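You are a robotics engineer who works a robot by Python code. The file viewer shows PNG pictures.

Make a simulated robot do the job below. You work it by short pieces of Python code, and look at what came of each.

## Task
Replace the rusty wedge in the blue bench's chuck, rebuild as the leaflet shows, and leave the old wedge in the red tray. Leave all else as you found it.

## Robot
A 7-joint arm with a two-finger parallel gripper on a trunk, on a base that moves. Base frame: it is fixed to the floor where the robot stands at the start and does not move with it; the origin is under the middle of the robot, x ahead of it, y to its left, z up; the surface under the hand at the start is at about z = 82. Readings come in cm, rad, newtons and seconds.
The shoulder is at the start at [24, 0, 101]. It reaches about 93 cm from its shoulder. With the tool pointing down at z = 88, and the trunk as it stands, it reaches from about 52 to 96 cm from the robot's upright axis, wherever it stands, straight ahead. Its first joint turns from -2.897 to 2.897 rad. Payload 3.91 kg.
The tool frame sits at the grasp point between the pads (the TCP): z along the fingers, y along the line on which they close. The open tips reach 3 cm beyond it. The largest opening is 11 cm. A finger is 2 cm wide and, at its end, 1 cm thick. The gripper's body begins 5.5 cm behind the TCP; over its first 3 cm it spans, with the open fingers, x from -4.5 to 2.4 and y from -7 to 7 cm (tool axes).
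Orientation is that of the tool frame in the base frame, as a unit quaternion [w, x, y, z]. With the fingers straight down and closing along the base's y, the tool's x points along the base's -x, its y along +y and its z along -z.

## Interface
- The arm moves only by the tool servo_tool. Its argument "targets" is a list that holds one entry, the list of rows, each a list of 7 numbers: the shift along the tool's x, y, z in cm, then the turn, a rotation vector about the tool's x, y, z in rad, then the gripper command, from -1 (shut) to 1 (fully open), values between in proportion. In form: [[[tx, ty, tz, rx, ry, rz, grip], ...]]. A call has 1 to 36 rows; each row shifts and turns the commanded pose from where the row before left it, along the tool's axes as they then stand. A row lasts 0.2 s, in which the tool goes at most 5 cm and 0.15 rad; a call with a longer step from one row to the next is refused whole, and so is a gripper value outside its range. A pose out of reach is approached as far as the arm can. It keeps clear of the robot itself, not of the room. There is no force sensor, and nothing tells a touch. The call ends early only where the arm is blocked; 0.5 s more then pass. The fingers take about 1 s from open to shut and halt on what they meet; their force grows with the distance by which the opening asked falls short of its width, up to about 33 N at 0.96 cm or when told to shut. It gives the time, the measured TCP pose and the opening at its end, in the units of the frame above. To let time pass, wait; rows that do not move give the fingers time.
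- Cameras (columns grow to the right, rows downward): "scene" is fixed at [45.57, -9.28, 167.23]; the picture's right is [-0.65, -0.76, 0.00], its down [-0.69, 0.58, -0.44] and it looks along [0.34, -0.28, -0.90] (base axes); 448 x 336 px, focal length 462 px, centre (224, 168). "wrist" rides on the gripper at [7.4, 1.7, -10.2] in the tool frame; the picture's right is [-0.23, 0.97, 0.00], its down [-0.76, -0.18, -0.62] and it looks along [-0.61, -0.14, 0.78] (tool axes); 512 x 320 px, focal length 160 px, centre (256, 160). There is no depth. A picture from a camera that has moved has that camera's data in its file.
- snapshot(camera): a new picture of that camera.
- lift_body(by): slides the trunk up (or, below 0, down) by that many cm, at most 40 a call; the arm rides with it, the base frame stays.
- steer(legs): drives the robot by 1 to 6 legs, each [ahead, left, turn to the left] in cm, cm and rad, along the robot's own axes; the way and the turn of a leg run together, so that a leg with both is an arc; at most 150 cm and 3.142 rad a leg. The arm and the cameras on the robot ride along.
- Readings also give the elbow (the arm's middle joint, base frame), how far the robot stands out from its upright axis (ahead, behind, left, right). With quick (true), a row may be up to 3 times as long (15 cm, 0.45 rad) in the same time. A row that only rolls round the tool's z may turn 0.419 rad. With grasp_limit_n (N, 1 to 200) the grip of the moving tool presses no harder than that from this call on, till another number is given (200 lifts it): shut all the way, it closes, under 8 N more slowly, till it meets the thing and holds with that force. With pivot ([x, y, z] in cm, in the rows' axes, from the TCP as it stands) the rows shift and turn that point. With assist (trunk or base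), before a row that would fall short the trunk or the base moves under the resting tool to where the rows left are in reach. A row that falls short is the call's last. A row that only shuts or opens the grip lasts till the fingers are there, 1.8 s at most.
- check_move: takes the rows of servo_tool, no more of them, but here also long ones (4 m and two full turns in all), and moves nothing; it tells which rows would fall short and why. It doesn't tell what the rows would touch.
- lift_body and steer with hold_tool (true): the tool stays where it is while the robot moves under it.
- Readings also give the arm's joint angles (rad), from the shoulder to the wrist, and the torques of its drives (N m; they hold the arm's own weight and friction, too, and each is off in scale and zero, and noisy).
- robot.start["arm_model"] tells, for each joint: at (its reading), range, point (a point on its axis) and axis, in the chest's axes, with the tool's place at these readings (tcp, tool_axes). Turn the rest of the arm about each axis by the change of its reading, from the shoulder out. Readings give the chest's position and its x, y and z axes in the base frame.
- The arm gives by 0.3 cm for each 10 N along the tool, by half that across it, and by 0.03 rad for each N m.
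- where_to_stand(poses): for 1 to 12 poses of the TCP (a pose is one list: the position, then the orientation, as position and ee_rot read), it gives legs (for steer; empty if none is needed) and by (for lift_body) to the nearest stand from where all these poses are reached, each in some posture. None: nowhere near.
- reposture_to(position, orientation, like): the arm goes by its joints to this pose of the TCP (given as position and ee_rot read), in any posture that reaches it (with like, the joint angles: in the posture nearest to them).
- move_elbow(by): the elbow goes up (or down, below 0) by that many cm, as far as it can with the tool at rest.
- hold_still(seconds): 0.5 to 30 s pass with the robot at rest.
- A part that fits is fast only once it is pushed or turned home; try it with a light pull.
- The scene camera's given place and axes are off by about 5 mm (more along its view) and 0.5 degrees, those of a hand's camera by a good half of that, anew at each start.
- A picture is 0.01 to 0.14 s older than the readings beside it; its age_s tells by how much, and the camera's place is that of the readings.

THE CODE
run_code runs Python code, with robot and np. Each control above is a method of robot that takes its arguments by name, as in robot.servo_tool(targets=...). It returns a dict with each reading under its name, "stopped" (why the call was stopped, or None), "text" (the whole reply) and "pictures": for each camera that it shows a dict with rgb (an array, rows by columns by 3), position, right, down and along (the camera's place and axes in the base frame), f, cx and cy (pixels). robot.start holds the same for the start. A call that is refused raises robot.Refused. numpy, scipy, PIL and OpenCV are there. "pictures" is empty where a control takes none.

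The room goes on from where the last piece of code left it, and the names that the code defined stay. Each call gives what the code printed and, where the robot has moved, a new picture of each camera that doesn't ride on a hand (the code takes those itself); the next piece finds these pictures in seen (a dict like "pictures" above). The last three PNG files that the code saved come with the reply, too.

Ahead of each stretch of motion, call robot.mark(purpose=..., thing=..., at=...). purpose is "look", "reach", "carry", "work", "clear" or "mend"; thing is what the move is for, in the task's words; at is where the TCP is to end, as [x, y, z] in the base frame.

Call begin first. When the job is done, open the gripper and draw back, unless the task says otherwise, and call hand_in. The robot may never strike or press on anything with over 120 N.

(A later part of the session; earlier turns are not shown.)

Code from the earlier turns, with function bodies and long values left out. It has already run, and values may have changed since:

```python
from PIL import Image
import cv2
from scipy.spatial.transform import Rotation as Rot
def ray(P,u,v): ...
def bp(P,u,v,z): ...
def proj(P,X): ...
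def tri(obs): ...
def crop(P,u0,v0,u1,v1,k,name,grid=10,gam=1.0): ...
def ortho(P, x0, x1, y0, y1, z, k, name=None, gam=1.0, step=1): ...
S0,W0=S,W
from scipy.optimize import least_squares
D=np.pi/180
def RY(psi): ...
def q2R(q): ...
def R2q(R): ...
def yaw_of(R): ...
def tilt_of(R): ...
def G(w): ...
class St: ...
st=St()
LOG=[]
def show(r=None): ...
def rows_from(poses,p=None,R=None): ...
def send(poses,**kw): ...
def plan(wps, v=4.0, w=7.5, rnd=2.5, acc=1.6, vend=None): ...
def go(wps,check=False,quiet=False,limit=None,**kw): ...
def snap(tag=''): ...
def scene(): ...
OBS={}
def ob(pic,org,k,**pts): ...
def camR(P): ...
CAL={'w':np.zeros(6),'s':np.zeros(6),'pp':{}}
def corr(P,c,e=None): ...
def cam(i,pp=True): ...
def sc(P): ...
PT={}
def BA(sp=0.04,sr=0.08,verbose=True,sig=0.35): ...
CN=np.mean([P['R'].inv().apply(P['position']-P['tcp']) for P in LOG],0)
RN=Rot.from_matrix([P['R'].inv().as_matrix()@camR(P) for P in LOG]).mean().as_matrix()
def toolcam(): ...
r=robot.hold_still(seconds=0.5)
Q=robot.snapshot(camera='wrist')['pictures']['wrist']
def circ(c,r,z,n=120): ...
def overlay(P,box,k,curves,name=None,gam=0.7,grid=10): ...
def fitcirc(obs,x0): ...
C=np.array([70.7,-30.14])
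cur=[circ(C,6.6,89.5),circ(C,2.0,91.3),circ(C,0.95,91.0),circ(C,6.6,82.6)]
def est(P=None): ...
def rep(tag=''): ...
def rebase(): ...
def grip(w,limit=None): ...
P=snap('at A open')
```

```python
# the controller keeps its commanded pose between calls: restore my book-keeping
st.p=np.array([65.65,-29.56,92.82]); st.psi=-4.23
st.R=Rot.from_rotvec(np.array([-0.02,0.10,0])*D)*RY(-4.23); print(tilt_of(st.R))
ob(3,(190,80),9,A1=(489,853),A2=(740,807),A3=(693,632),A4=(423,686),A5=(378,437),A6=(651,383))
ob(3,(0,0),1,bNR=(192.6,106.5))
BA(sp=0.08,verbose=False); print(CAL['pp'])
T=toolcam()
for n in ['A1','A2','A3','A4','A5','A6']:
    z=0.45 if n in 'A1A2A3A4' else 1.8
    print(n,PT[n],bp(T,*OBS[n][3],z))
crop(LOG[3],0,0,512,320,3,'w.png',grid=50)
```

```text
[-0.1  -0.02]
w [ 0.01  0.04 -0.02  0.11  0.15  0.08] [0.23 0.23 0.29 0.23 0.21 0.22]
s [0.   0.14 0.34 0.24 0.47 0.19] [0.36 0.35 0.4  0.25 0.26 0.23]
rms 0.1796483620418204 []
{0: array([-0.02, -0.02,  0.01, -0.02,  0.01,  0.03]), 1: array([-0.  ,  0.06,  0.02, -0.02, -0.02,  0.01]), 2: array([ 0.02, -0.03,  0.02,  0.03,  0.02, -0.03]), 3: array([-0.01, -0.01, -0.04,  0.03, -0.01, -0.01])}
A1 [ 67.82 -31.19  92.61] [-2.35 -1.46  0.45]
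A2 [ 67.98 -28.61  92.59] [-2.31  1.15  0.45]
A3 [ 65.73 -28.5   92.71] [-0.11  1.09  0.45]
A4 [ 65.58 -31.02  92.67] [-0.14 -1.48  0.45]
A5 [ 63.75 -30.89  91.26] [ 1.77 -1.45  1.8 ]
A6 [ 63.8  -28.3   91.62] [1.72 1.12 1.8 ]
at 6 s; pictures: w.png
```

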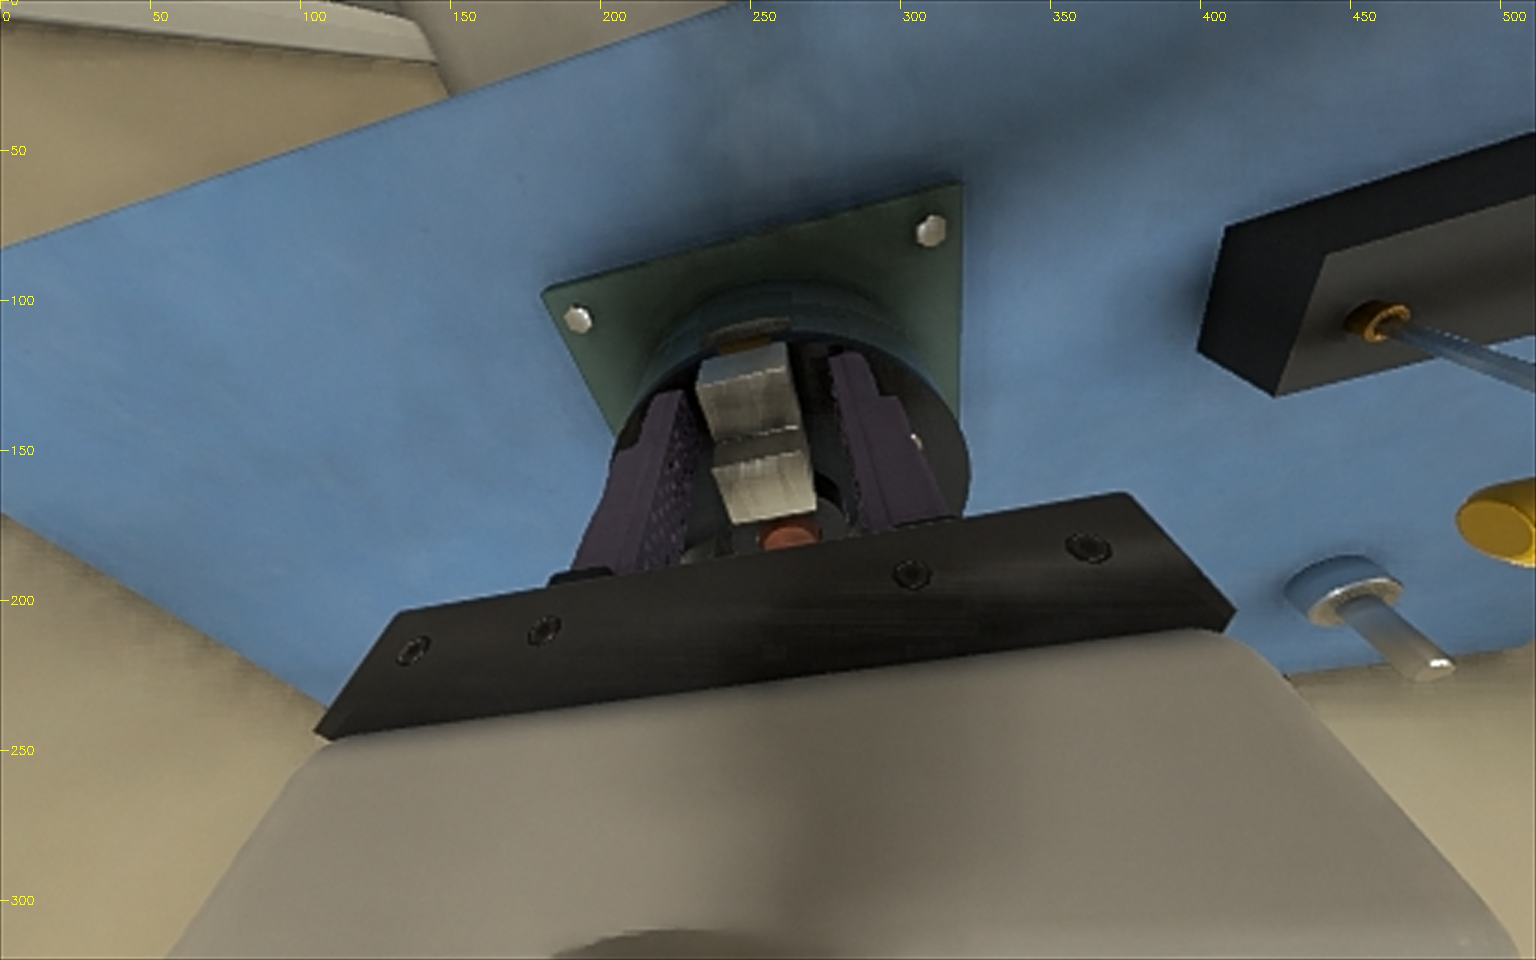

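```python
go([(65.72,-29.76,92.8,-4.2,G(3.0))],quiet=True)
grip(None); show(); rep('gripped')
P=snap('A gripped'); a=crop(P,200,85,310,190,7,None,gam=.8)
GR={'A':dict(cmd=st.p.copy(),psi=st.psi,est=est()[0])}
robot.mark(purpose='work',thing='near top jaw',at=[65.72,-29.76,95.3])
go([(65.72,-29.76,95.3,-4.2,-1)],v=0.5,acc=0.5); rep('pulled')
P=snap('A pulled'); b=crop(P,200,85,310,190,7,None,gam=.8)
Image.fromarray(np.hstack([a,b])).save('a.png')
```

```text
t 7.3 pos [ 65.77 -29.72  92.86] d [0.05 0.04 0.06] yaw -4.24 tilt [-0.12 -0.11] w 2.56 stop None
   q [-0.26  1.82  1.47  1.71  1.31  1.64  1.75] tau [ 0.18 15.6  -8.2  -1.78 -0.09  0.12  0.02] elb [58.29, 5.71, 110.12] chest [14.0, 0.09, 101.05]
gripped est [ 65.76 -29.74  92.95] cam [ 65.75 -29.76  93.04] cmd [ 65.72 -29.76  92.8 ] yaw -4.25 tilt [-0.13 -0.08] w 2.56
pic 4 A gripped
t 9.0 pos [ 65.68 -29.69  95.62] d [-0.04  0.07  0.32] yaw -4.24 tilt [-0.12 -0.22] w 2.56 stop None
   q [-0.26  1.85  1.43  1.68  1.28  1.67  1.76] tau [ 0.07 15.48 -9.17 -1.74 -0.15  0.08 -0.01] elb [58.24, 5.44, 111.06] chest [14.01, 0.09, 101.05]
pulled est [ 65.75 -29.77  95.57] cam [ 65.83 -29.84  95.51] cmd [ 65.72 -29.76  95.3 ] yaw -4.28 tilt [-0.08 -0.17] w 2.56
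pic 5 A pulled
at 9 s; pictures: scene, a.png
```

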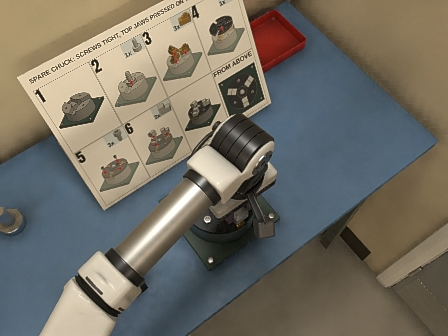

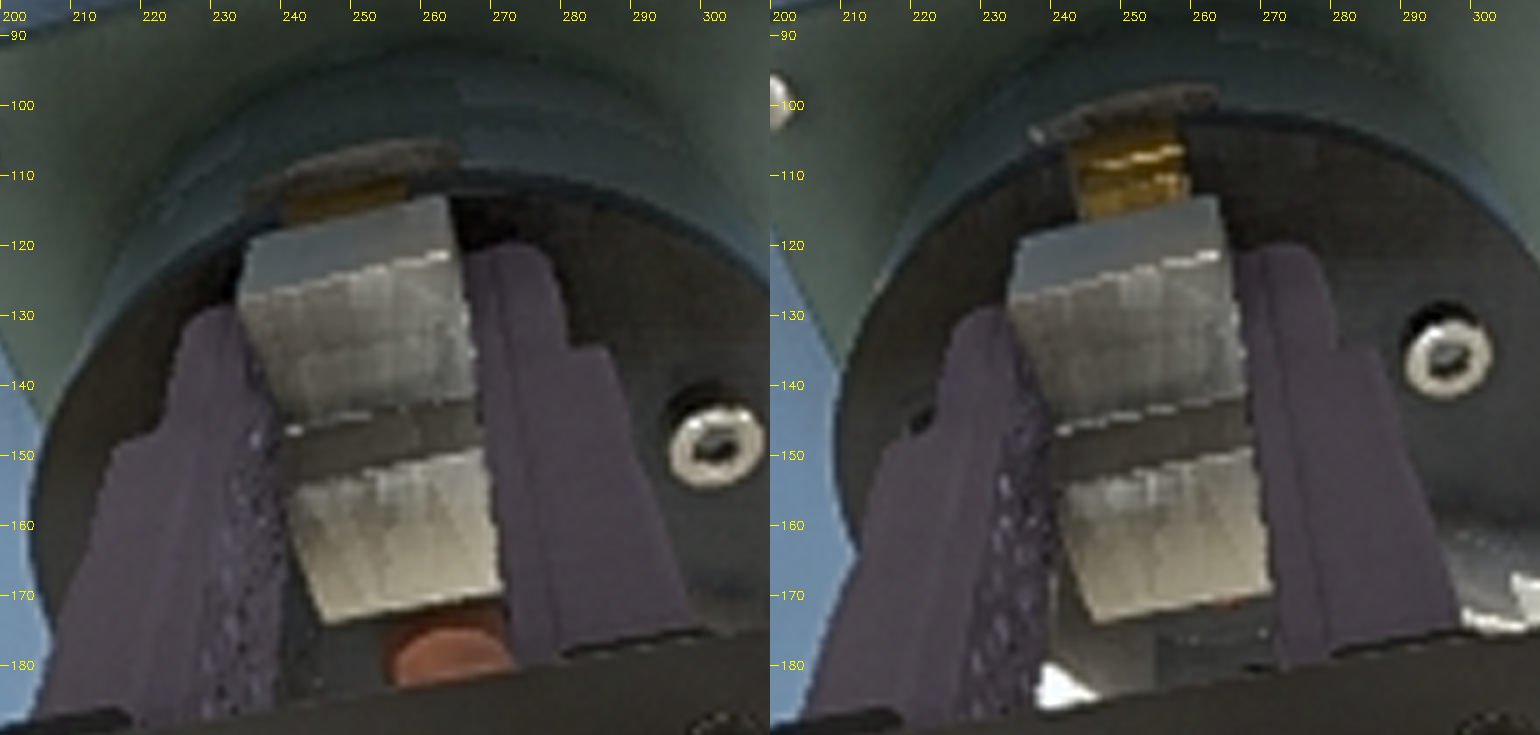

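```python
AM=robot.start['arm_model']
def jac(r):
    q=np.array(r['joint angles'])-AM['at']; Rm=Rot.identity(); t=np.zeros(3); ax=[];pt=[]
    for i in range(7):
        a=Rm.apply(AM['axis'][i]); p=Rm.apply(AM['point'][i])+t; ax.append(a);pt.append(p)
        Ri=Rot.from_rotvec(a/np.linalg.norm(a)*q[i]); t=Ri.apply(t-p)+p; Rm=Ri*Rm
    tcp=Rm.apply(AM['tcp'])+t; CA=np.array(r['chest axes']).T
    return np.array([np.r_[CA@np.cross(a,(tcp-p)/100),CA@a] for a,p in zip(ax,pt)]).T
def force(r,r0):
    J=jac(r); dt=np.array(r['joint torques'])-r0['joint torques']; wgt=1/np.array([.4,.4,.4,.3,.08,.08,.05])
    F=np.linalg.lstsq((J[:3].T)*wgt[:,None],dt*wgt,rcond=None)[0]; return -F   # force on the tool
robot.mark(purpose='carry',thing='near top jaw',at=[60.5,-45,85.4])
go([(60.5,-45,95,-4.2,-1),(60.5,-45,86.3,-4.2,-1,2.5)],rnd=6); rep()
r0=st.r
P=snap('A over table'); a=crop(P,200,85,310,190,7,None,gam=.8)
go([(60.5,-45,85.3,-4.2,-1)],v=0.5,acc=.5); rep(); print('F',force(st.r,r0))
P=snap('A on table'); b=crop(P,200,85,310,190,7,None,gam=.8)
Image.fromarray(np.hstack([a,b])).save('a.png')
crop(P,0,0,512,320,3,'w.png',grid=50)
```

```text
t 11.3 pos [ 60.38 -45.07  86.44] d [-0.12 -0.07  0.14] yaw -4.24 tilt [-0.12 -0.22] w 2.56 stop None
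   q [0.15 1.74 1.61 1.47 1.39 1.55 1.6 ] tau [-0.67 17.51 -8.86 -1.17  0.09 -0.03  0.03] elb [58.44, -9.14, 107.33] chest [14.0, 0.09, 101.05]
 est [ 60.46 -45.16  86.52] cam [ 60.54 -45.24  86.6 ] cmd [ 60.5 -45.   86.3] yaw -4.25 tilt [-0.11 -0.19] w 2.56
pic 6 A over table
t 12.4 pos [ 60.59 -45.03  85.51] d [ 0.09 -0.03  0.21] yaw -4.24 tilt [-0.12 -0.22] w 2.56 stop None
   q [0.15 1.73 1.62 1.47 1.4  1.54 1.6 ] tau [-0.18 17.54 -9.07 -1.03  0.01 -0.04  0.07] elb [58.69, -9.13, 106.32] chest [14.0, 0.09, 101.05]
 est [ 60.64 -45.05  85.52] cam [ 60.69 -45.06  85.53] cmd [ 60.5 -45.   85.3] yaw -4.29 tilt [-0.09 -0.17] w 2.56
F [ 0.49  0.12 -0.3 ]
pic 7 A on table
at 12 s; pictures: scene, a.png, w.png
```

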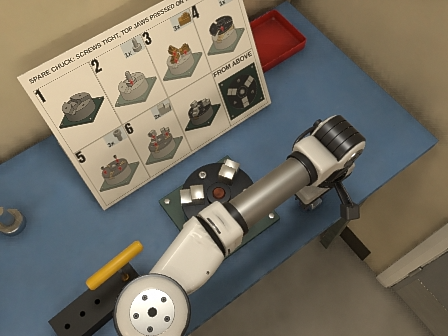

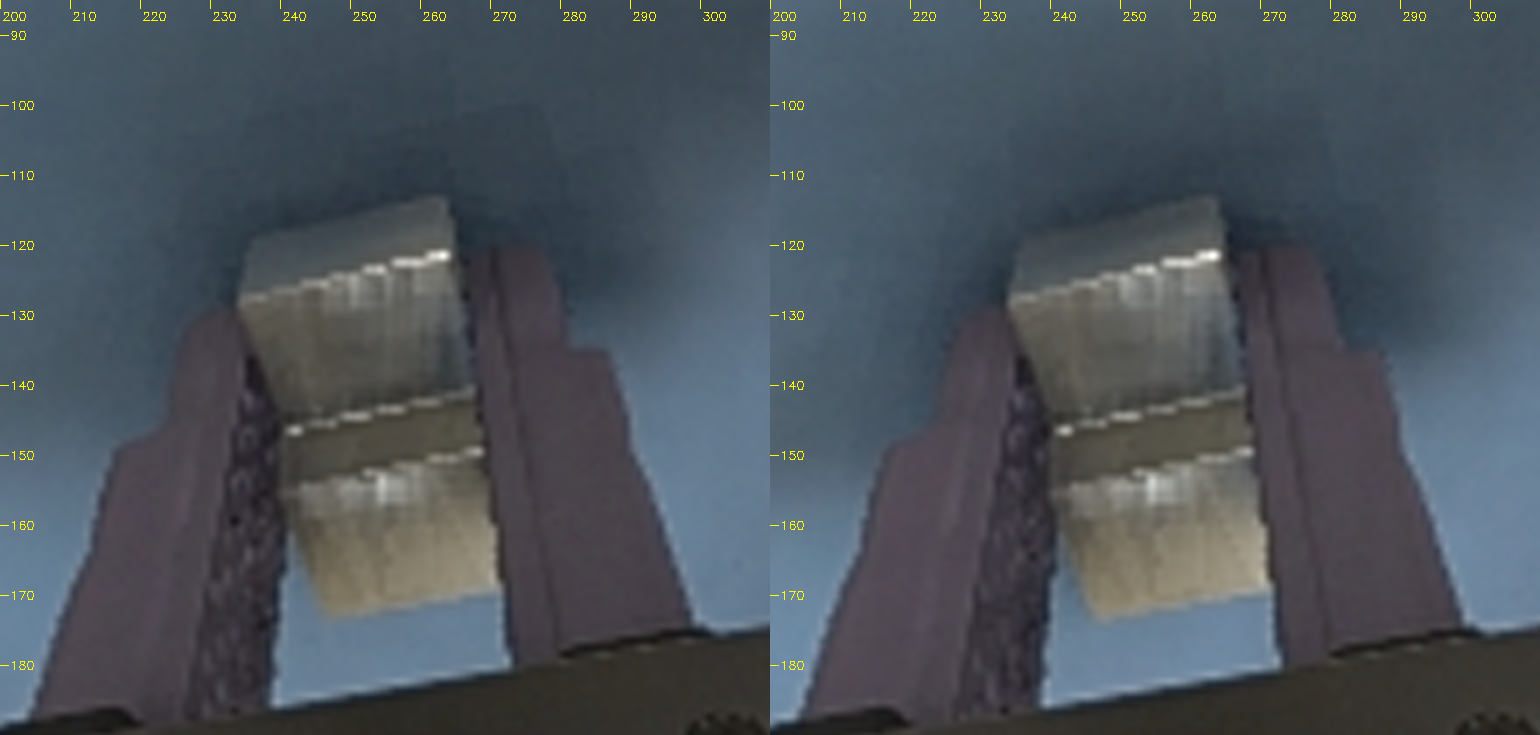

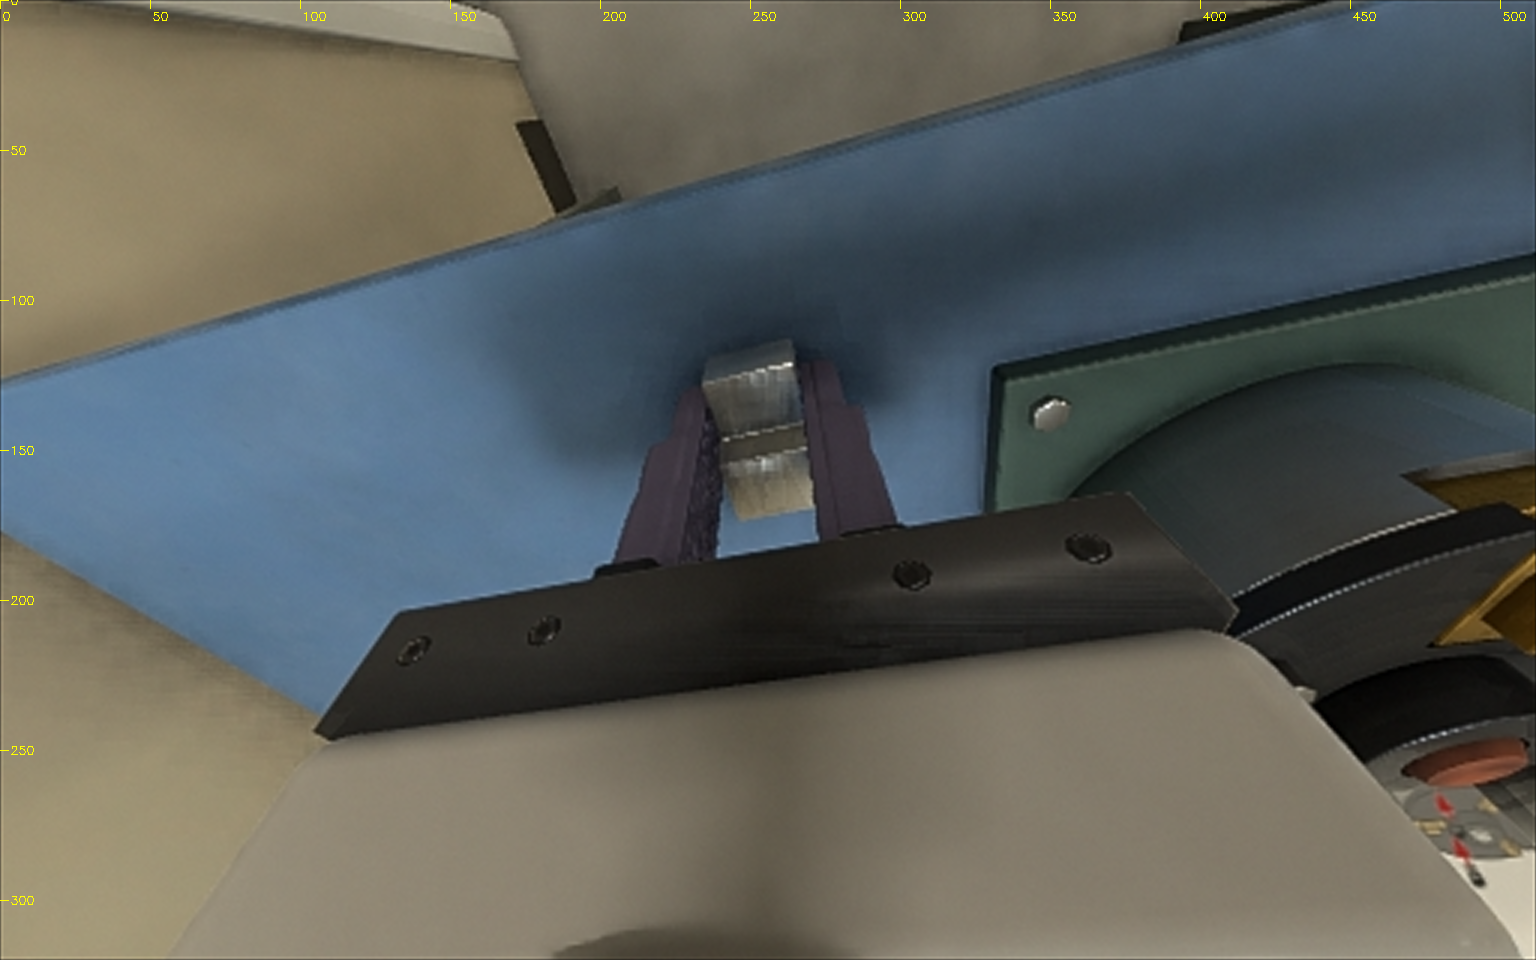

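```python
r1=st.r
go([(60.5,-45,84.85,-4.2,-1)],v=0.3,acc=.5); rep(); print('F',force(st.r,r0),force(st.r,r1))
P=snap('A on table'); b=crop(P,200,85,310,190,7,None,gam=.8)
Image.fromarray(np.hstack([a,b])).save('a.png')
```

```text
t 13.1 pos [ 60.62 -44.88  85.38] d [0.12 0.12 0.53] yaw -4.24 tilt [-0.12 -0.11] w 2.56 stop None
   q [0.15 1.73 1.62 1.47 1.41 1.54 1.6 ] tau [ 1.13 14.52 -6.75 -0.89 -0.03 -0.5  -0.01] elb [58.69, -9.13, 106.32] chest [13.98, 0.12, 101.07]
 est [ 60.63 -44.91  85.35] cam [ 60.65 -44.94  85.33] cmd [ 60.5  -45.    84.85] yaw -4.26 tilt [-0.08 -0.08] w 2.56
F [0.71 2.46 6.8 ] [0.22 2.35 7.1 ]
pic 8 A on table
at 13 s; pictures: scene, a.png
```

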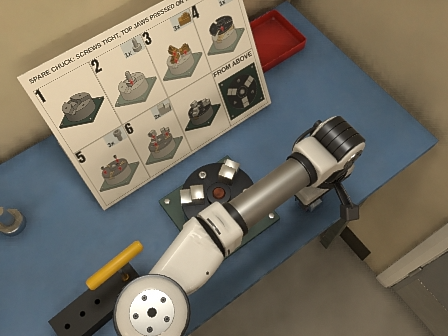

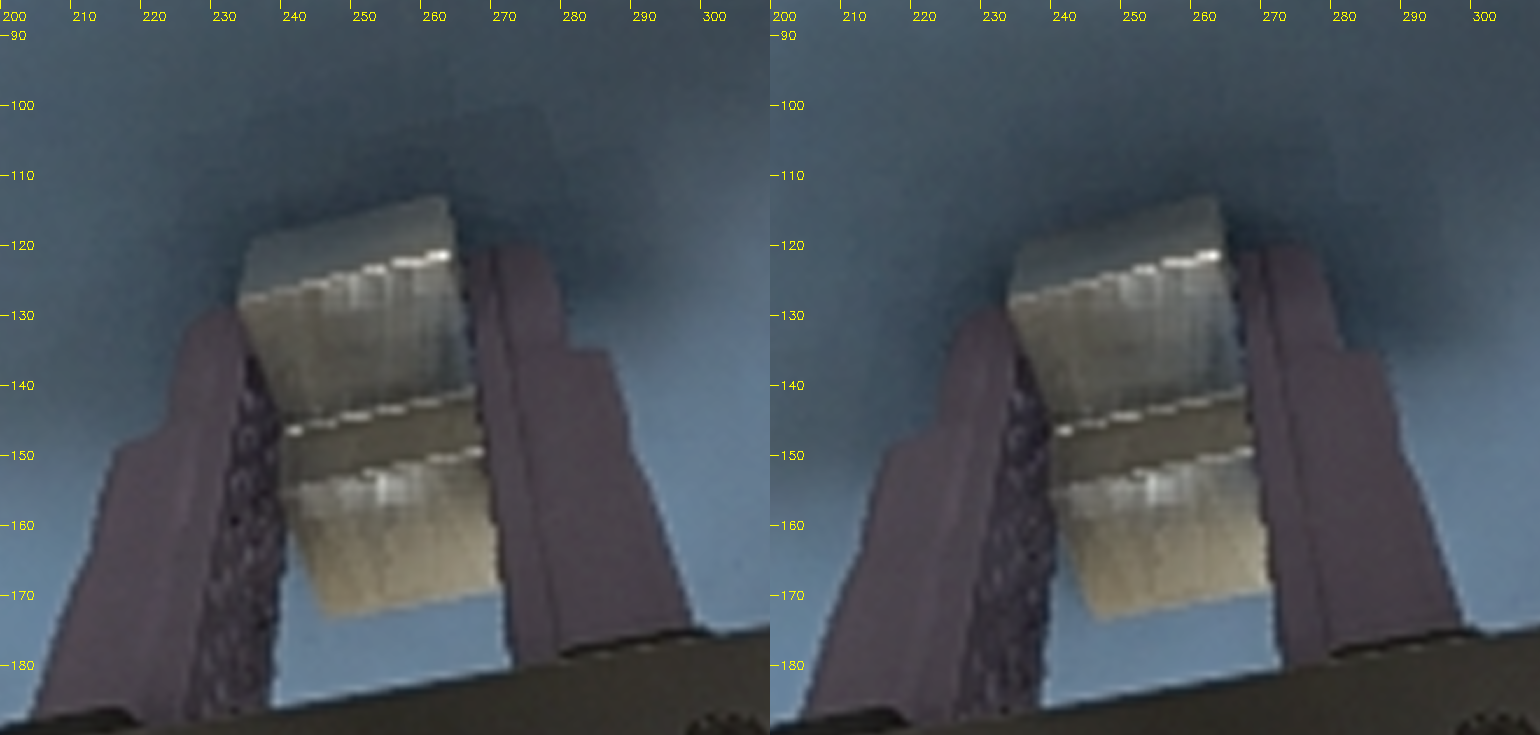

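```python
PL={'A':dict(cmd=st.p.copy(),psi=st.psi,est=est()[0])}
robot.mark(purpose='clear',thing='near top jaw',at=[60.5,-45,90])
grip(4.4); P=snap('A released'); a=crop(P,200,85,310,190,7,None,gam=.8)
C0=np.array([70.68,-30.14]); 
def pol(r,ang,c=None): c=C0 if c is None else c; return c+r*np.array([np.cos(ang*D),np.sin(ang*D)])
pc_=pol(4.93,-64.2); print(pc_)
robot.mark(purpose='reach',thing='right top jaw',at=[*pc_,92.8])
go([(60.5,-45,90.5,-4.2,G(4.4)),(65,-41.5,97,50,G(4.4)),(*pc_,96.8,115.8,G(4.4))],rnd=[2,4],w=8); rep()
P=snap('above C'); crop(P,0,0,512,320,3,'w.png',grid=50); crop(P,176,80,336,200,9,'w2.png',gam=.8)
```

```text
pic 9 A released
[ 72.83 -34.58]
t 18.5 pos [ 72.73 -34.54  96.88] d [-0.1   0.04  0.08] yaw 115.73 tilt [-0.02 -0.25] w 4.39 stop None
   q [-0.05  1.95  1.63  1.28  1.19  1.62 -0.11] tau [ 0.46 18.43 -7.83 -2.45 -0.03  0.09  0.1 ] elb [58.01, -1.7, 114.28] chest [14.0, 0.09, 101.12]
 est [ 72.9  -34.47  96.93] cam [ 73.07 -34.41  96.99] cmd [ 72.83 -34.58  96.8 ] yaw 115.72 tilt [ 0.02 -0.26] w 4.39
pic 10 above C
at 19 s; pictures: scene, w.png, w2.png
```

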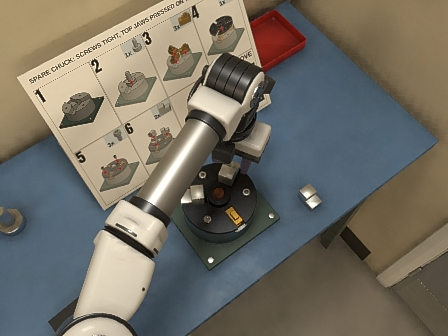

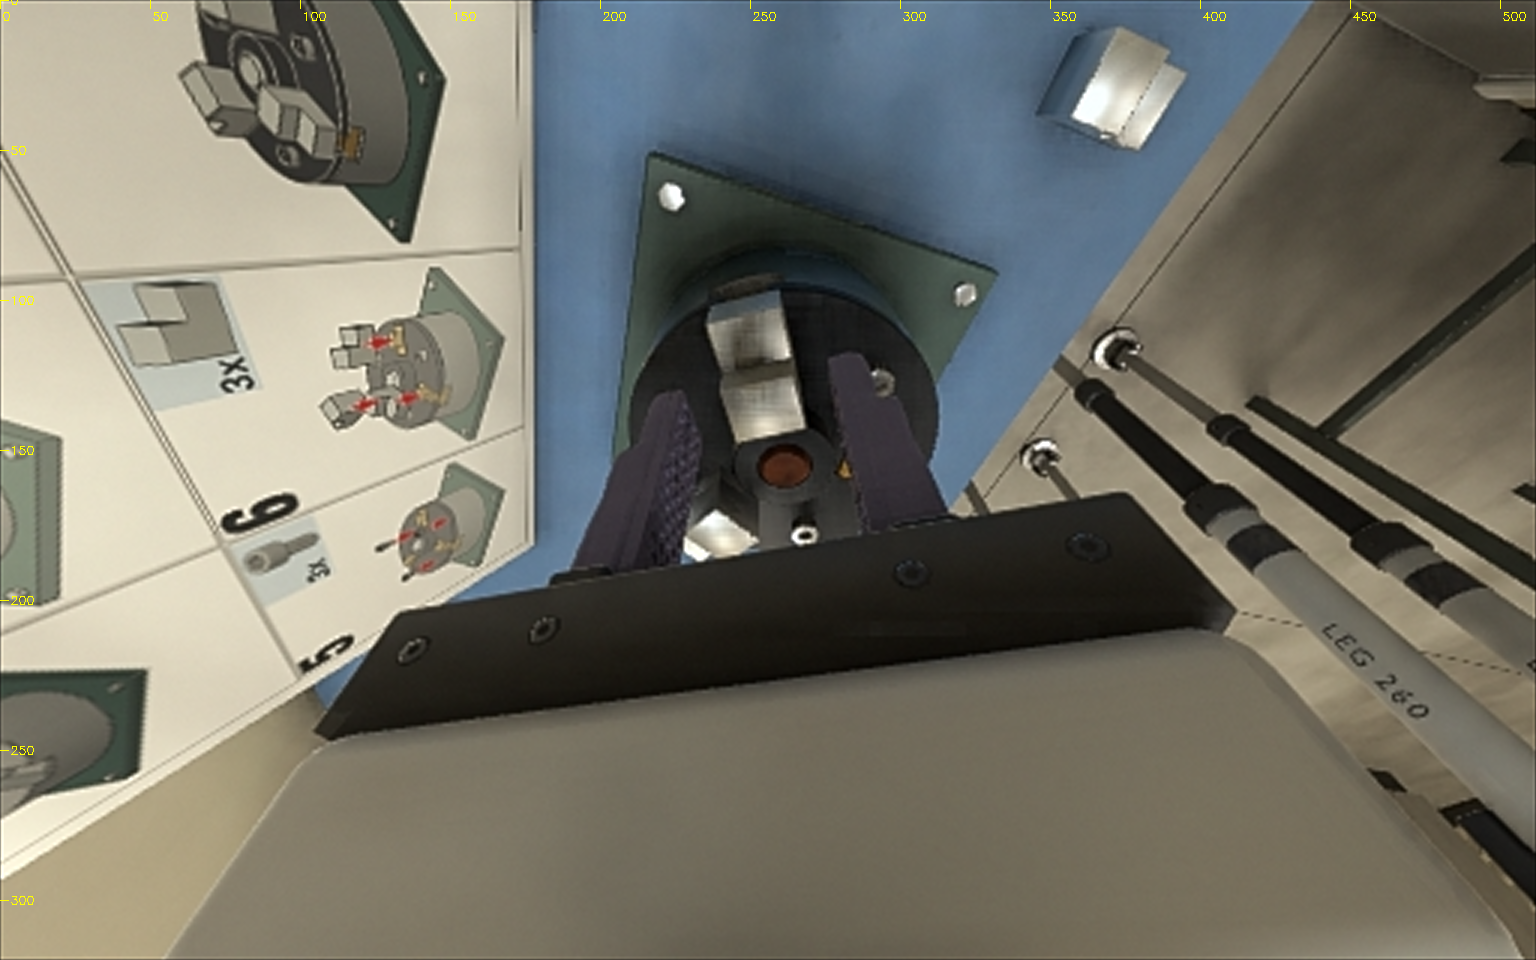

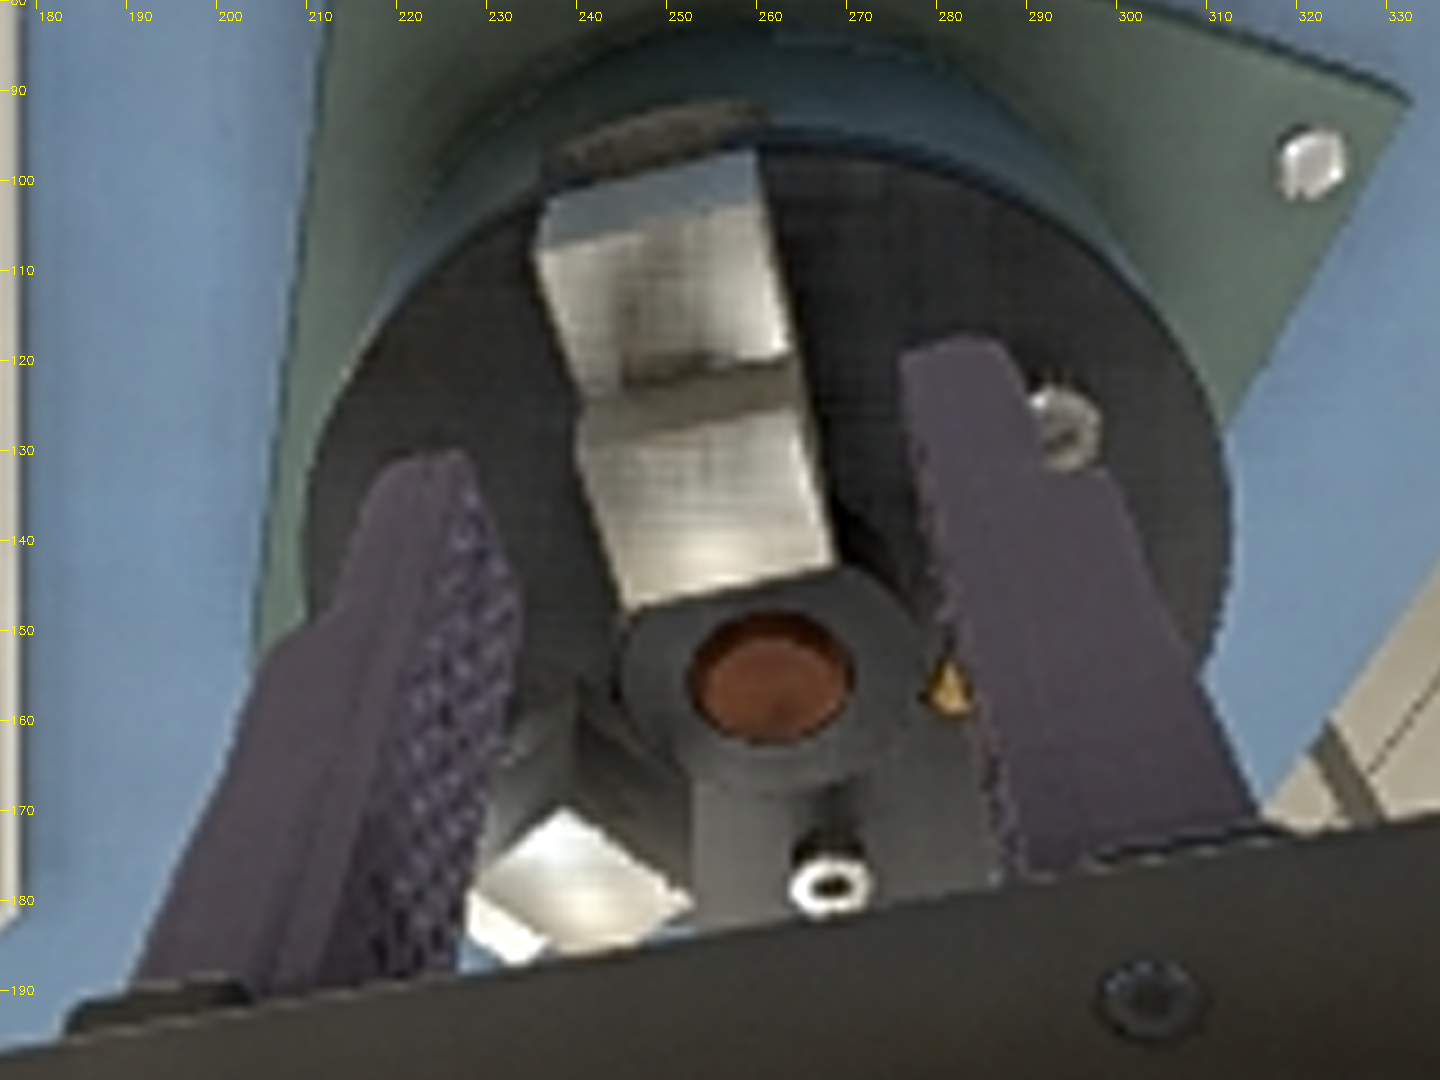

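```python
ob(10,(176,80),9,C1=(624,610),C2=(836,563),C3=(803,405),C5=(766,200),C6=(536,252),sR=(1061,428),sL=(830,886),wt=(772,688),bNR=(1311,163),pNR=(1412,100),B2=(694,903),B1=(564,806))
ob(7,(0,0),3,bNR=(1051,415),pNR=(1002,380))
ob(3,(0,0),3,bNL=(931,231),kNR=(1326,255),kFR=(1277,396),kNRb=(1227,227),kb=(1388,322))
ob(4,(200,85),7,sL=(716,446)); ob(5,(200,85),7,sL=(1448-770,356))
BA(sp=0.08); print(CAL['pp'])
T=toolcam()
for n,z in [('C1',4.35),('C2',4.35),('C3',4.35),('C5',5.7),('C6',5.7)]: print(n,bp(T,*OBS[n][10],z))
for n,z in [('A1',4.35),('A2',4.35),('A3',4.35),('A6',5.7),('A5',5.7)]: print(n,bp(T,*OBS[n][2],z))
for n,(u,v) in dict(r46=(277.7,118.9),l46=(226.9,130.2),r8=(299.3,114.7),r8f=(300,134),l8=(206.5,134.9),l8f=(214.7,151),l11=(194.8,137.5),l11f=(203,153)).items(): print(n,bp(T,u,v,3))
```

```text
w [ 0.14  0.15  0.11 -0.04  0.29  0.2 ] [0.08 0.18 0.22 0.19 0.15 0.17]
s [-0.06  0.01  0.41  0.24  0.35  0.33] [0.31 0.33 0.36 0.22 0.22 0.2 ]
sF [ 76.02 -30.39  89.95] [0.14 0.08 0.33] 3
sR [ 68.08 -34.22  90.09] [0.07 0.07 0.29] 3
sL [ 68.71 -25.48  90.07] [0.07 0.06 0.29] 7
wt [ 70.91 -30.01  91.07] [0.07 0.06 0.29] 4
bFL [ 78.76 -23.34  83.15] [0.17 0.11 0.39] 2
bNL [ 64.26 -22.34  83.2 ] [0.08 0.07 0.31] 5
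bNR [ 63.25 -36.69  83.41] [0.07 0.07 0.3 ] 7
A1 [ 68.13 -31.11  92.54] [0.11 0.08 0.32] 4
A2 [ 68.29 -28.52  92.53] [0.11 0.06 0.31] 4
A3 [ 66.03 -28.41  92.65] [0.11 0.07 0.33] 4
A4 [ 65.87 -30.93  92.6 ] [0.12 0.08 0.34] 4
A5 [ 64.02 -30.78  91.24] [0.12 0.1  0.4 ] 4
A6 [ 64.07 -28.19  91.61] [0.11 0.07 0.37] 4
B1 [ 73.49 -28.47  92.48] [0.07 0.07 0.29] 3
B2 [ 71.36 -27.03  92.52] [0.07 0.07 0.29] 3
B3 [ 74.93 -26.73  92.18] [0.14 0.08 0.34] 2
B5 [ 75.91 -25.15  91.05] [0.15 0.08 0.35] 2
B6 [ 73.69 -23.67  91.07] [0.14 0.08 0.35] 2
C1 [ 73.25 -31.84  92.5 ] [0.07 0.07 0.29] 4
C2 [ 70.92 -33.01  92.47] [0.07 0.06 0.29] 4
C3 [ 71.89 -35.02  92.69] [0.07 0.07 0.3 ] 2
C5 [ 72.68 -36.63  91.25] [0.07 0.07 0.3 ] 3
C6 [ 75.03 -35.52  91.24] [0.07 0.07 0.3 ] 3
pNL [ 63.1  -20.95  82.69] [0.13 0.11 0.41] 2
pNR [ 61.98 -37.86  82.89] [0.07 0.07 0.3 ] 6
h1 [70.67 -2.56 86.16] [0.12 0.11 0.31] 4
h2 [70.59  0.44 86.17] [0.14 0.12 0.32] 3
h3 [70.54  3.47 86.17] [0.14 0.15 0.32] 2
kFL [73.22  5.5  86.24] [0.15 0.15 0.33] 2
hR [ 70.85 -13.6   95.38] [0.09 0.09 0.29] 3
kNR [ 68.09 -10.59  86.06] [0.1 0.1 0.3] 4
kFR [ 73.59 -10.49  86.17] [0.12 0.1  0.31] 4
kb [70.69 -8.62 87.01] [0.11 0.11 0.3 ] 4
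kNRb [ 68.05 -10.65  81.76] [0.11 0.1  0.32] 4
rms 0.20042217177818153 []
{0: array([ 0.01, -0.05,  0.06, -0.06, -0.02,  0.01]), 1: array([-0.01,  0.04,  0.07, -0.  , -0.04, -0.02]), 2: array([ 0.03, -0.05,  0.07,  0.09, -0.  , -0.04]), 3: array([ 0.07, -0.01, -0.1 , -0.04,  0.  , -0.02]), 4: array([-0.04,  0.  , -0.03, -0.  ,  0.01,  0.  ]), 5: array([-0.06,  0.09, -0.03,  0.02,  0.02,  0.02]), 7: array([ 0.02, -0.02, -0.  , -0.  , -0.  , -0.01]), 10: array([-0.01,  0.  , -0.04, -0.03,  0.01,  0.05])}
C1 [-2.2  -1.33  4.35]
C2 [-2.13  1.31  4.35]
C3 [-0.02  1.32  4.35]
C5 [1.81 1.33 5.7 ]
C6 [ 1.83 -1.31  5.7 ]
A1 [-2.24 -0.9   4.35]
A2 [-2.23  1.73  4.35]
A3 [-0.03  1.72  4.35]
A6 [1.83 1.75 5.7 ]
A5 [ 1.85 -0.82  5.7 ]
r46 [0.97 2.56 3.  ]
l46 [ 0.94 -2.16  3.  ]
r8 [0.93 4.44 3.  ]
r8f [-1.    4.38  3.  ]
l8 [ 0.91 -4.19  3.  ]
l8f [-1.   -4.14  3.  ]
l11 [ 0.9  -5.38  3.  ]
l11f [-0.96 -5.4   3.  ]
at 19 s; pictures: none, as the robot has not moved
```

```python
offs=np.array([Rot.from_matrix(camR(P)@RN.T).inv().apply(P['position']-P['tcp']) for P in LOG]); print(offs, offs.mean(0), offs.std(0))
CN=(offs.mean(0)+[7.4,1.7,-10.2])/2; print(CN)
for P in LOG: P['pos0']=np.array(P['position'])
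def fuse(P):
    Rc=Rot.from_matrix(camR(P)@RN.T); P['Rc']=Rc; P['position']=(P['pos0']+P['tcp']+Rc.apply(CN))/2; P['p']=P['position']-Rc.apply(CN)
for P in LOG: fuse(P)
def snap(tag=''):
    P=robot.snapshot(camera='wrist')['pictures']['wrist']
    P=dict(P); P['tcp']=np.array(st.r['position']); P['R']=q2R(st.r['ee_rot']); P['tag']=tag; P['w']=st.r['gripper_width']; P['cmd']=st.p.copy(); P['psi']=st.psi
    P['pos0']=np.array(P['position']); fuse(P)
    LOG.append(P); print('pic',len(LOG)-1,tag,'p',P['p'],'p-cmd',P['p']-st.p,'yaw %.2f'%yaw_of(P['Rc']),'tilt',tilt_of(P['Rc']),'w',P['w']); return P
FING=[((277.7,118.9),1,1,4.57),((226.9,130.2),1,-1,4.57),((299.3,114.7),1,1,8.45),((300,134),-1,1,8.45),((206.5,134.9),1,-1,8.45),((214.7,151),-1,-1,8.45),((194.8,137.5),1,-1,11),((203,153),-1,-1,11)]
def toolcam(c=None):
    T=dict(LOG[0]); T['position']=CN.copy(); T['right'],T['down'],T['along']=RN.T; return corr(T,CAL['w'] if c is None else c)
def BA(sp=0.07,sr=0.06,verbose=True,sig=0.3):
    names=[n for n in OBS if len(OBS[n])>=2]; pics=sorted({i for n in names for i in OBS[n] if i!='S'})
    X0=[tri([(cam(i),*uv) for i,uv in OBS[n].items()])[0] for n in names]
    x0=np.r_[CAL['w'],CAL['s'],np.zeros(6*len(pics)),np.ravel(X0),0.97,0.04,3.0]
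    ix={i:[j for j,n in enumerate(names) if i in OBS[n]] for i in pics+['S']}; UV={i:np.array([OBS[names[j]][i] for j in ix[i]]) for i in ix}
    def f(x,det=False):
        C={'S':corr(S0,x[6:12])}
        for j,i in enumerate(pics): C[i]=corr(LOG[i],x[:6],x[12+6*j:18+6*j])
        X=x[12+6*len(pics):-3].reshape(-1,3); E={i:proj(C[i],X[ix[i]])-UV[i] for i in ix}
        if det: return [(names[j],i,e) for i in ix for j,e in zip(ix[i],E[i])]
        T=toolcam(x[:6]); fr=proj(T,[[sx*x[-3],sy*(w/2+x[-2]),x[-1]] for _,sx,sy,w in FING])-[a[0] for a in FING]
        return np.r_[np.concatenate(list(E.values())).ravel()/sig,fr.ravel()/0.5,(x[-3:]-[.97,.04,3.0])/[.05,.08,.08],x[:6]/[.25,.25,.3,.3,.3,.3],x[6:12]/[.5,.5,.9,.5,.5,.5],(x[12:12+6*len(pics)].reshape(-1,6)/([sp]*3+[sr]*3)).ravel()]
    s=least_squares(f,x0,loss='soft_l1',f_scale=2); x=s.x
    cov=np.linalg.inv(s.jac.T@s.jac); sd=np.sqrt(np.diag(cov))
    CAL['w']=x[:6];CAL['s']=x[6:12];CAL['pp']={i:x[12+6*j:18+6*j] for j,i in enumerate(pics)}
    X=x[12+6*len(pics):-3].reshape(-1,3); SD=sd[12+6*len(pics):-3].reshape(-1,3)
    print('w',x[:6],sd[:6],'fing',x[-3:]);print('s',x[6:12],sd[6:12])
    for n,a,b in zip(names,X,SD):
        PT[n]=a
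        if verbose is True or (verbose and n in verbose): print(n,a,b,len(OBS[n]))
    dd=f(x,True); print('rms',np.sqrt(np.mean([e@e/2 for _,_,e in dd])),[(n,i,e) for n,i,e in dd if np.abs(e).max()>0.8])
BA(); print(CAL['pp'])
T=toolcam()
for n,z in [('C1',4.35),('C2',4.35),('C3',4.35),('C5',5.7),('C6',5.7)]: print(n,bp(T,*OBS[n][10],z))
```

```text
[[  7.45   1.91 -10.27]
 [  7.42   1.77 -10.28]
 [  7.32   1.93 -10.1 ]
 [  7.35   1.85 -10.31]
 [  7.41   1.83 -10.39]
 [  7.24   1.73 -10.11]
 [  7.23   1.71 -10.37]
 [  7.3    1.84 -10.24]
 [  7.36   1.82 -10.17]
 [  7.33   1.86 -10.36]
 [  7.43   1.51 -10.32]] [  7.35   1.8  -10.27] [0.07 0.11 0.1 ]
[  7.37   1.75 -10.23]
w [ 0.09  0.11  0.08 -0.02  0.3   0.25] [0.04 0.07 0.12 0.17 0.13 0.13] fing [0.96 0.06 3.  ]
s [-0.06  0.    0.48  0.22  0.42  0.34] [0.29 0.3  0.26 0.21 0.2  0.16]
sF [ 75.94 -30.46  89.95] [0.12 0.06 0.19] 3
sR [ 68.01 -34.28  90.07] [0.06 0.05 0.13] 3
sL [ 68.65 -25.55  90.05] [0.06 0.04 0.13] 7
wt [ 70.84 -30.08  91.05] [0.06 0.04 0.12] 4
bFL [ 78.68 -23.42  83.15] [0.15 0.09 0.25] 2
bNL [ 64.18 -22.41  83.21] [0.07 0.05 0.16] 5
bNR [ 63.18 -36.75  83.4 ] [0.05 0.04 0.13] 7
A1 [ 68.07 -31.18  92.51] [0.1  0.06 0.17] 4
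A2 [ 68.23 -28.59  92.51] [0.09 0.04 0.16] 4
A3 [ 65.97 -28.48  92.62] [0.09 0.04 0.18] 4
A4 [ 65.81 -31.01  92.57] [0.1  0.06 0.2 ] 4
A5 [ 63.96 -30.86  91.2 ] [0.1  0.07 0.27] 4
A6 [ 64.01 -28.26  91.58] [0.09 0.04 0.23] 4
B1 [ 73.42 -28.55  92.46] [0.06 0.05 0.13] 3
B2 [ 71.3  -27.11  92.5 ] [0.06 0.05 0.13] 3
B3 [ 74.85 -26.8   92.17] [0.12 0.06 0.2 ] 2
B5 [ 75.83 -25.22  91.05] [0.13 0.06 0.21] 2
B6 [ 73.61 -23.74  91.07] [0.12 0.06 0.21] 2
C1 [ 73.18 -31.92  92.49] [0.06 0.05 0.12] 4
C2 [ 70.85 -33.08  92.46] [0.06 0.04 0.12] 4
C3 [ 71.81 -35.09  92.67] [0.06 0.05 0.13] 2
C5 [ 72.6  -36.7   91.23] [0.06 0.05 0.13] 3
C6 [ 74.95 -35.59  91.22] [0.06 0.05 0.13] 3
pNL [ 63.03 -21.02  82.69] [0.11 0.09 0.29] 2
pNR [ 61.9  -37.93  82.88] [0.06 0.05 0.13] 6
h1 [70.59 -2.66 86.2 ] [0.1  0.09 0.15] 4
h2 [70.52  0.34 86.21] [0.11 0.1  0.16] 3
h3 [70.47  3.36 86.2 ] [0.11 0.12 0.17] 2
kFL [73.15  5.38 86.28] [0.12 0.13 0.18] 2
hR [ 70.78 -13.68  95.39] [0.08 0.07 0.13] 3
kNR [ 68.01 -10.68  86.09] [0.08 0.08 0.15] 4
kFR [ 73.5  -10.58  86.2 ] [0.1  0.08 0.16] 4
kb [70.61 -8.71 87.04] [0.09 0.09 0.15] 4
kNRb [ 67.98 -10.73  81.8 ] [0.09 0.09 0.16] 4
rms 0.20056510001102545 []
{0: array([-0.  , -0.04,  0.07, -0.04, -0.01,  0.01]), 1: array([-0.03,  0.02,  0.09, -0.01, -0.03, -0.02]), 2: array([ 0.05, -0.  ,  0.  ,  0.08,  0.  , -0.03]), 3: array([ 0.07, -0.01, -0.07, -0.02, -0.  , -0.01]), 4: array([-0.03,  0.01, -0.02,  0.  ,  0.01,  0.  ]), 5: array([-0.06,  0.04, -0.03,  0.01,  0.01,  0.01]), 7: array([ 0.03, -0.02, -0.  , -0.  , -0.  , -0.  ]), 10: array([-0.02,  0.01, -0.02, -0.02,  0.01,  0.04])}
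C1 [-2.17 -1.49  4.35]
C2 [-2.1   1.16  4.35]
C3 [0.01 1.17 4.35]
C5 [1.84 1.18 5.7 ]
C6 [ 1.87 -1.46  5.7 ]
at 19 s; pictures: none, as the robot has not moved
```

```python
C0=np.array([70.87,-30.10])
def pair(Ps,name='a.png',box=(200,85,310,190),k=7,gam=.8):
    Image.fromarray(np.hstack([crop(P,*box,k,None,gam=gam) for P in Ps])).save(name)
go([(72.97,-34.45,92.8,115.8,G(3.6))],v=2.0,acc=1.0,quiet=True); r0=st.r
grip(None); P1=snap('C gripped'); print('F',force(st.r,r0))
GR['C']=dict(cmd=st.p.copy(),psi=st.psi,est=P1['p'],pic=len(LOG)-1); GR['A']['pic']=4
robot.mark(purpose='work',thing='right top jaw',at=[72.97,-34.45,95.3])
go([(72.97,-34.45,95.3,115.8,-1)],v=0.6,acc=0.5)
P2=snap('C pulled'); pair([P1,P2])
```

```text
pic 11 C gripped p [ 73.03 -34.52  92.93] p-cmd [ 0.06 -0.07  0.13] yaw 115.73 tilt [-0.09 -0.12] w 2.58
F [ 0.53  0.69 -0.29]
t 22.0 pos [ 73.05 -34.43  95.57] d [0.08 0.02 0.27] yaw 115.73 tilt [-0.02 -0.25] w 2.58 stop None
   q [-0.06  1.93  1.64  1.29  1.21  1.6  -0.11] tau [-0.14 18.02 -8.27 -2.32 -0.12  0.06  0.08] elb [58.1, -1.49, 113.47] chest [14.0, 0.09, 101.12]
pic 12 C pulled p [ 73.06 -34.36  95.53] p-cmd [0.09 0.09 0.23] yaw 115.66 tilt [ 0.04 -0.1 ] w 2.58
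at 22 s; pictures: scene, a.png
```

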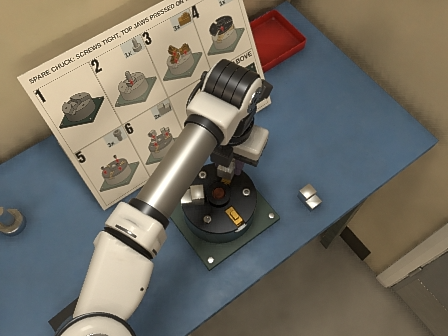

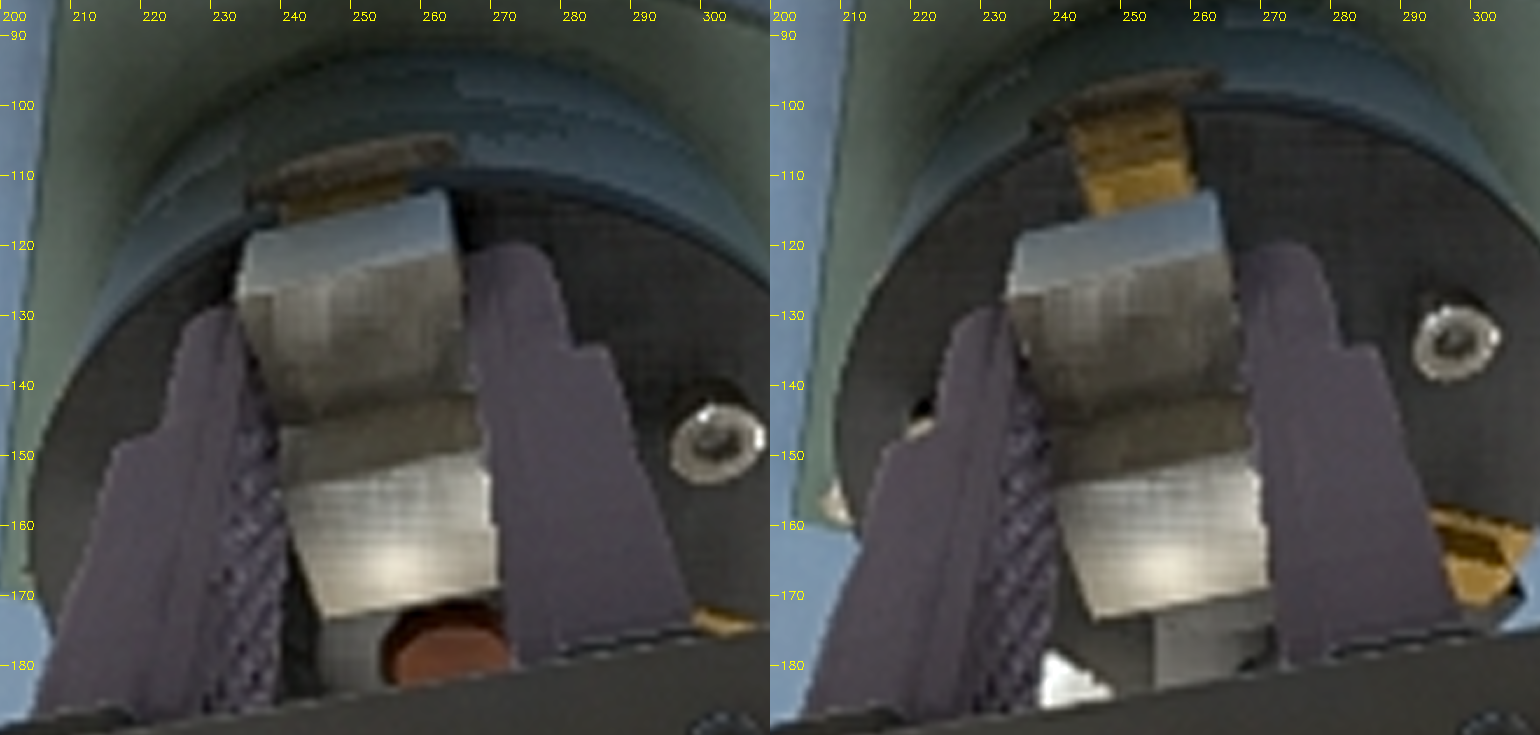

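```python
def setdown(key,name,xy,z,zc,w,rnd=5):
    robot.mark(purpose='carry',thing=name,at=[*xy,z])
    go([(*xy,zc,st.psi,-1),(*xy,z+0.9,st.psi,-1,2.5),(*xy,z,st.psi,-1,0.5)],rnd=[rnd,0.5],quiet=True); r0=st.r
    P1=snap(key+' down'); PL[key]=dict(cmd=st.p.copy(),psi=st.psi,est=P1['p'],pic=len(LOG)-1)
    robot.mark(purpose='clear',thing=name,at=[*xy,z+5])
    grip(w); P2=snap(key+' released'); print('F held',force(r0,st.r)); PL[key]['rel']=len(LOG)-1
    return P1,P2
PL['A'].update(pic=8,rel=9)
P1,P2=setdown('C','right top jaw',(68.5,-45),85.0,95.3,4.0)
pair([P1,P2])
robot.mark(purpose='reach',thing='left top jaw',at=[73.55,-26.05,92.8])
go([(68.5,-45,96,115.8,G(4.0)),(73.55,-26.05,96.8,55.8,G(4.4))],rnd=6,w=8)
P=snap('above B'); crop(P,0,0,512,320,3,'w.png',grid=50); crop(P,176,80,336,200,9,'w2.png',gam=.8)
```

```text
pic 13 C down p [ 68.41 -45.13  85.49] p-cmd [-0.09 -0.13  0.49] yaw 115.72 tilt [-0.1  -0.17] w 2.58
pic 14 C released p [ 68.51 -44.99  85.27] p-cmd [0.01 0.01 0.27] yaw 115.67 tilt [-0.03 -0.16] w 3.97
F held [-0.36  0.21  2.36]
t 28.4 pos [ 73.45 -25.81  96.85] d [-0.1   0.24  0.05] yaw 55.79 tilt [ 0.01 -0.26] w 4.39 stop None
   q [-0.29  1.88  1.48  1.47  1.27  1.68  0.96] tau [ 0.83 16.91 -8.36 -1.9  -0.11  0.07  0.05] elb [57.77, 6.57, 112.32] chest [14.0, 0.09, 101.12]
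pic 15 above B p [ 73.58 -25.77  96.92] p-cmd [0.03 0.28 0.12] yaw 55.69 tilt [ 0.08 -0.23] w 4.39
at 28 s; pictures: scene, a.png, w.png, w2.png
```

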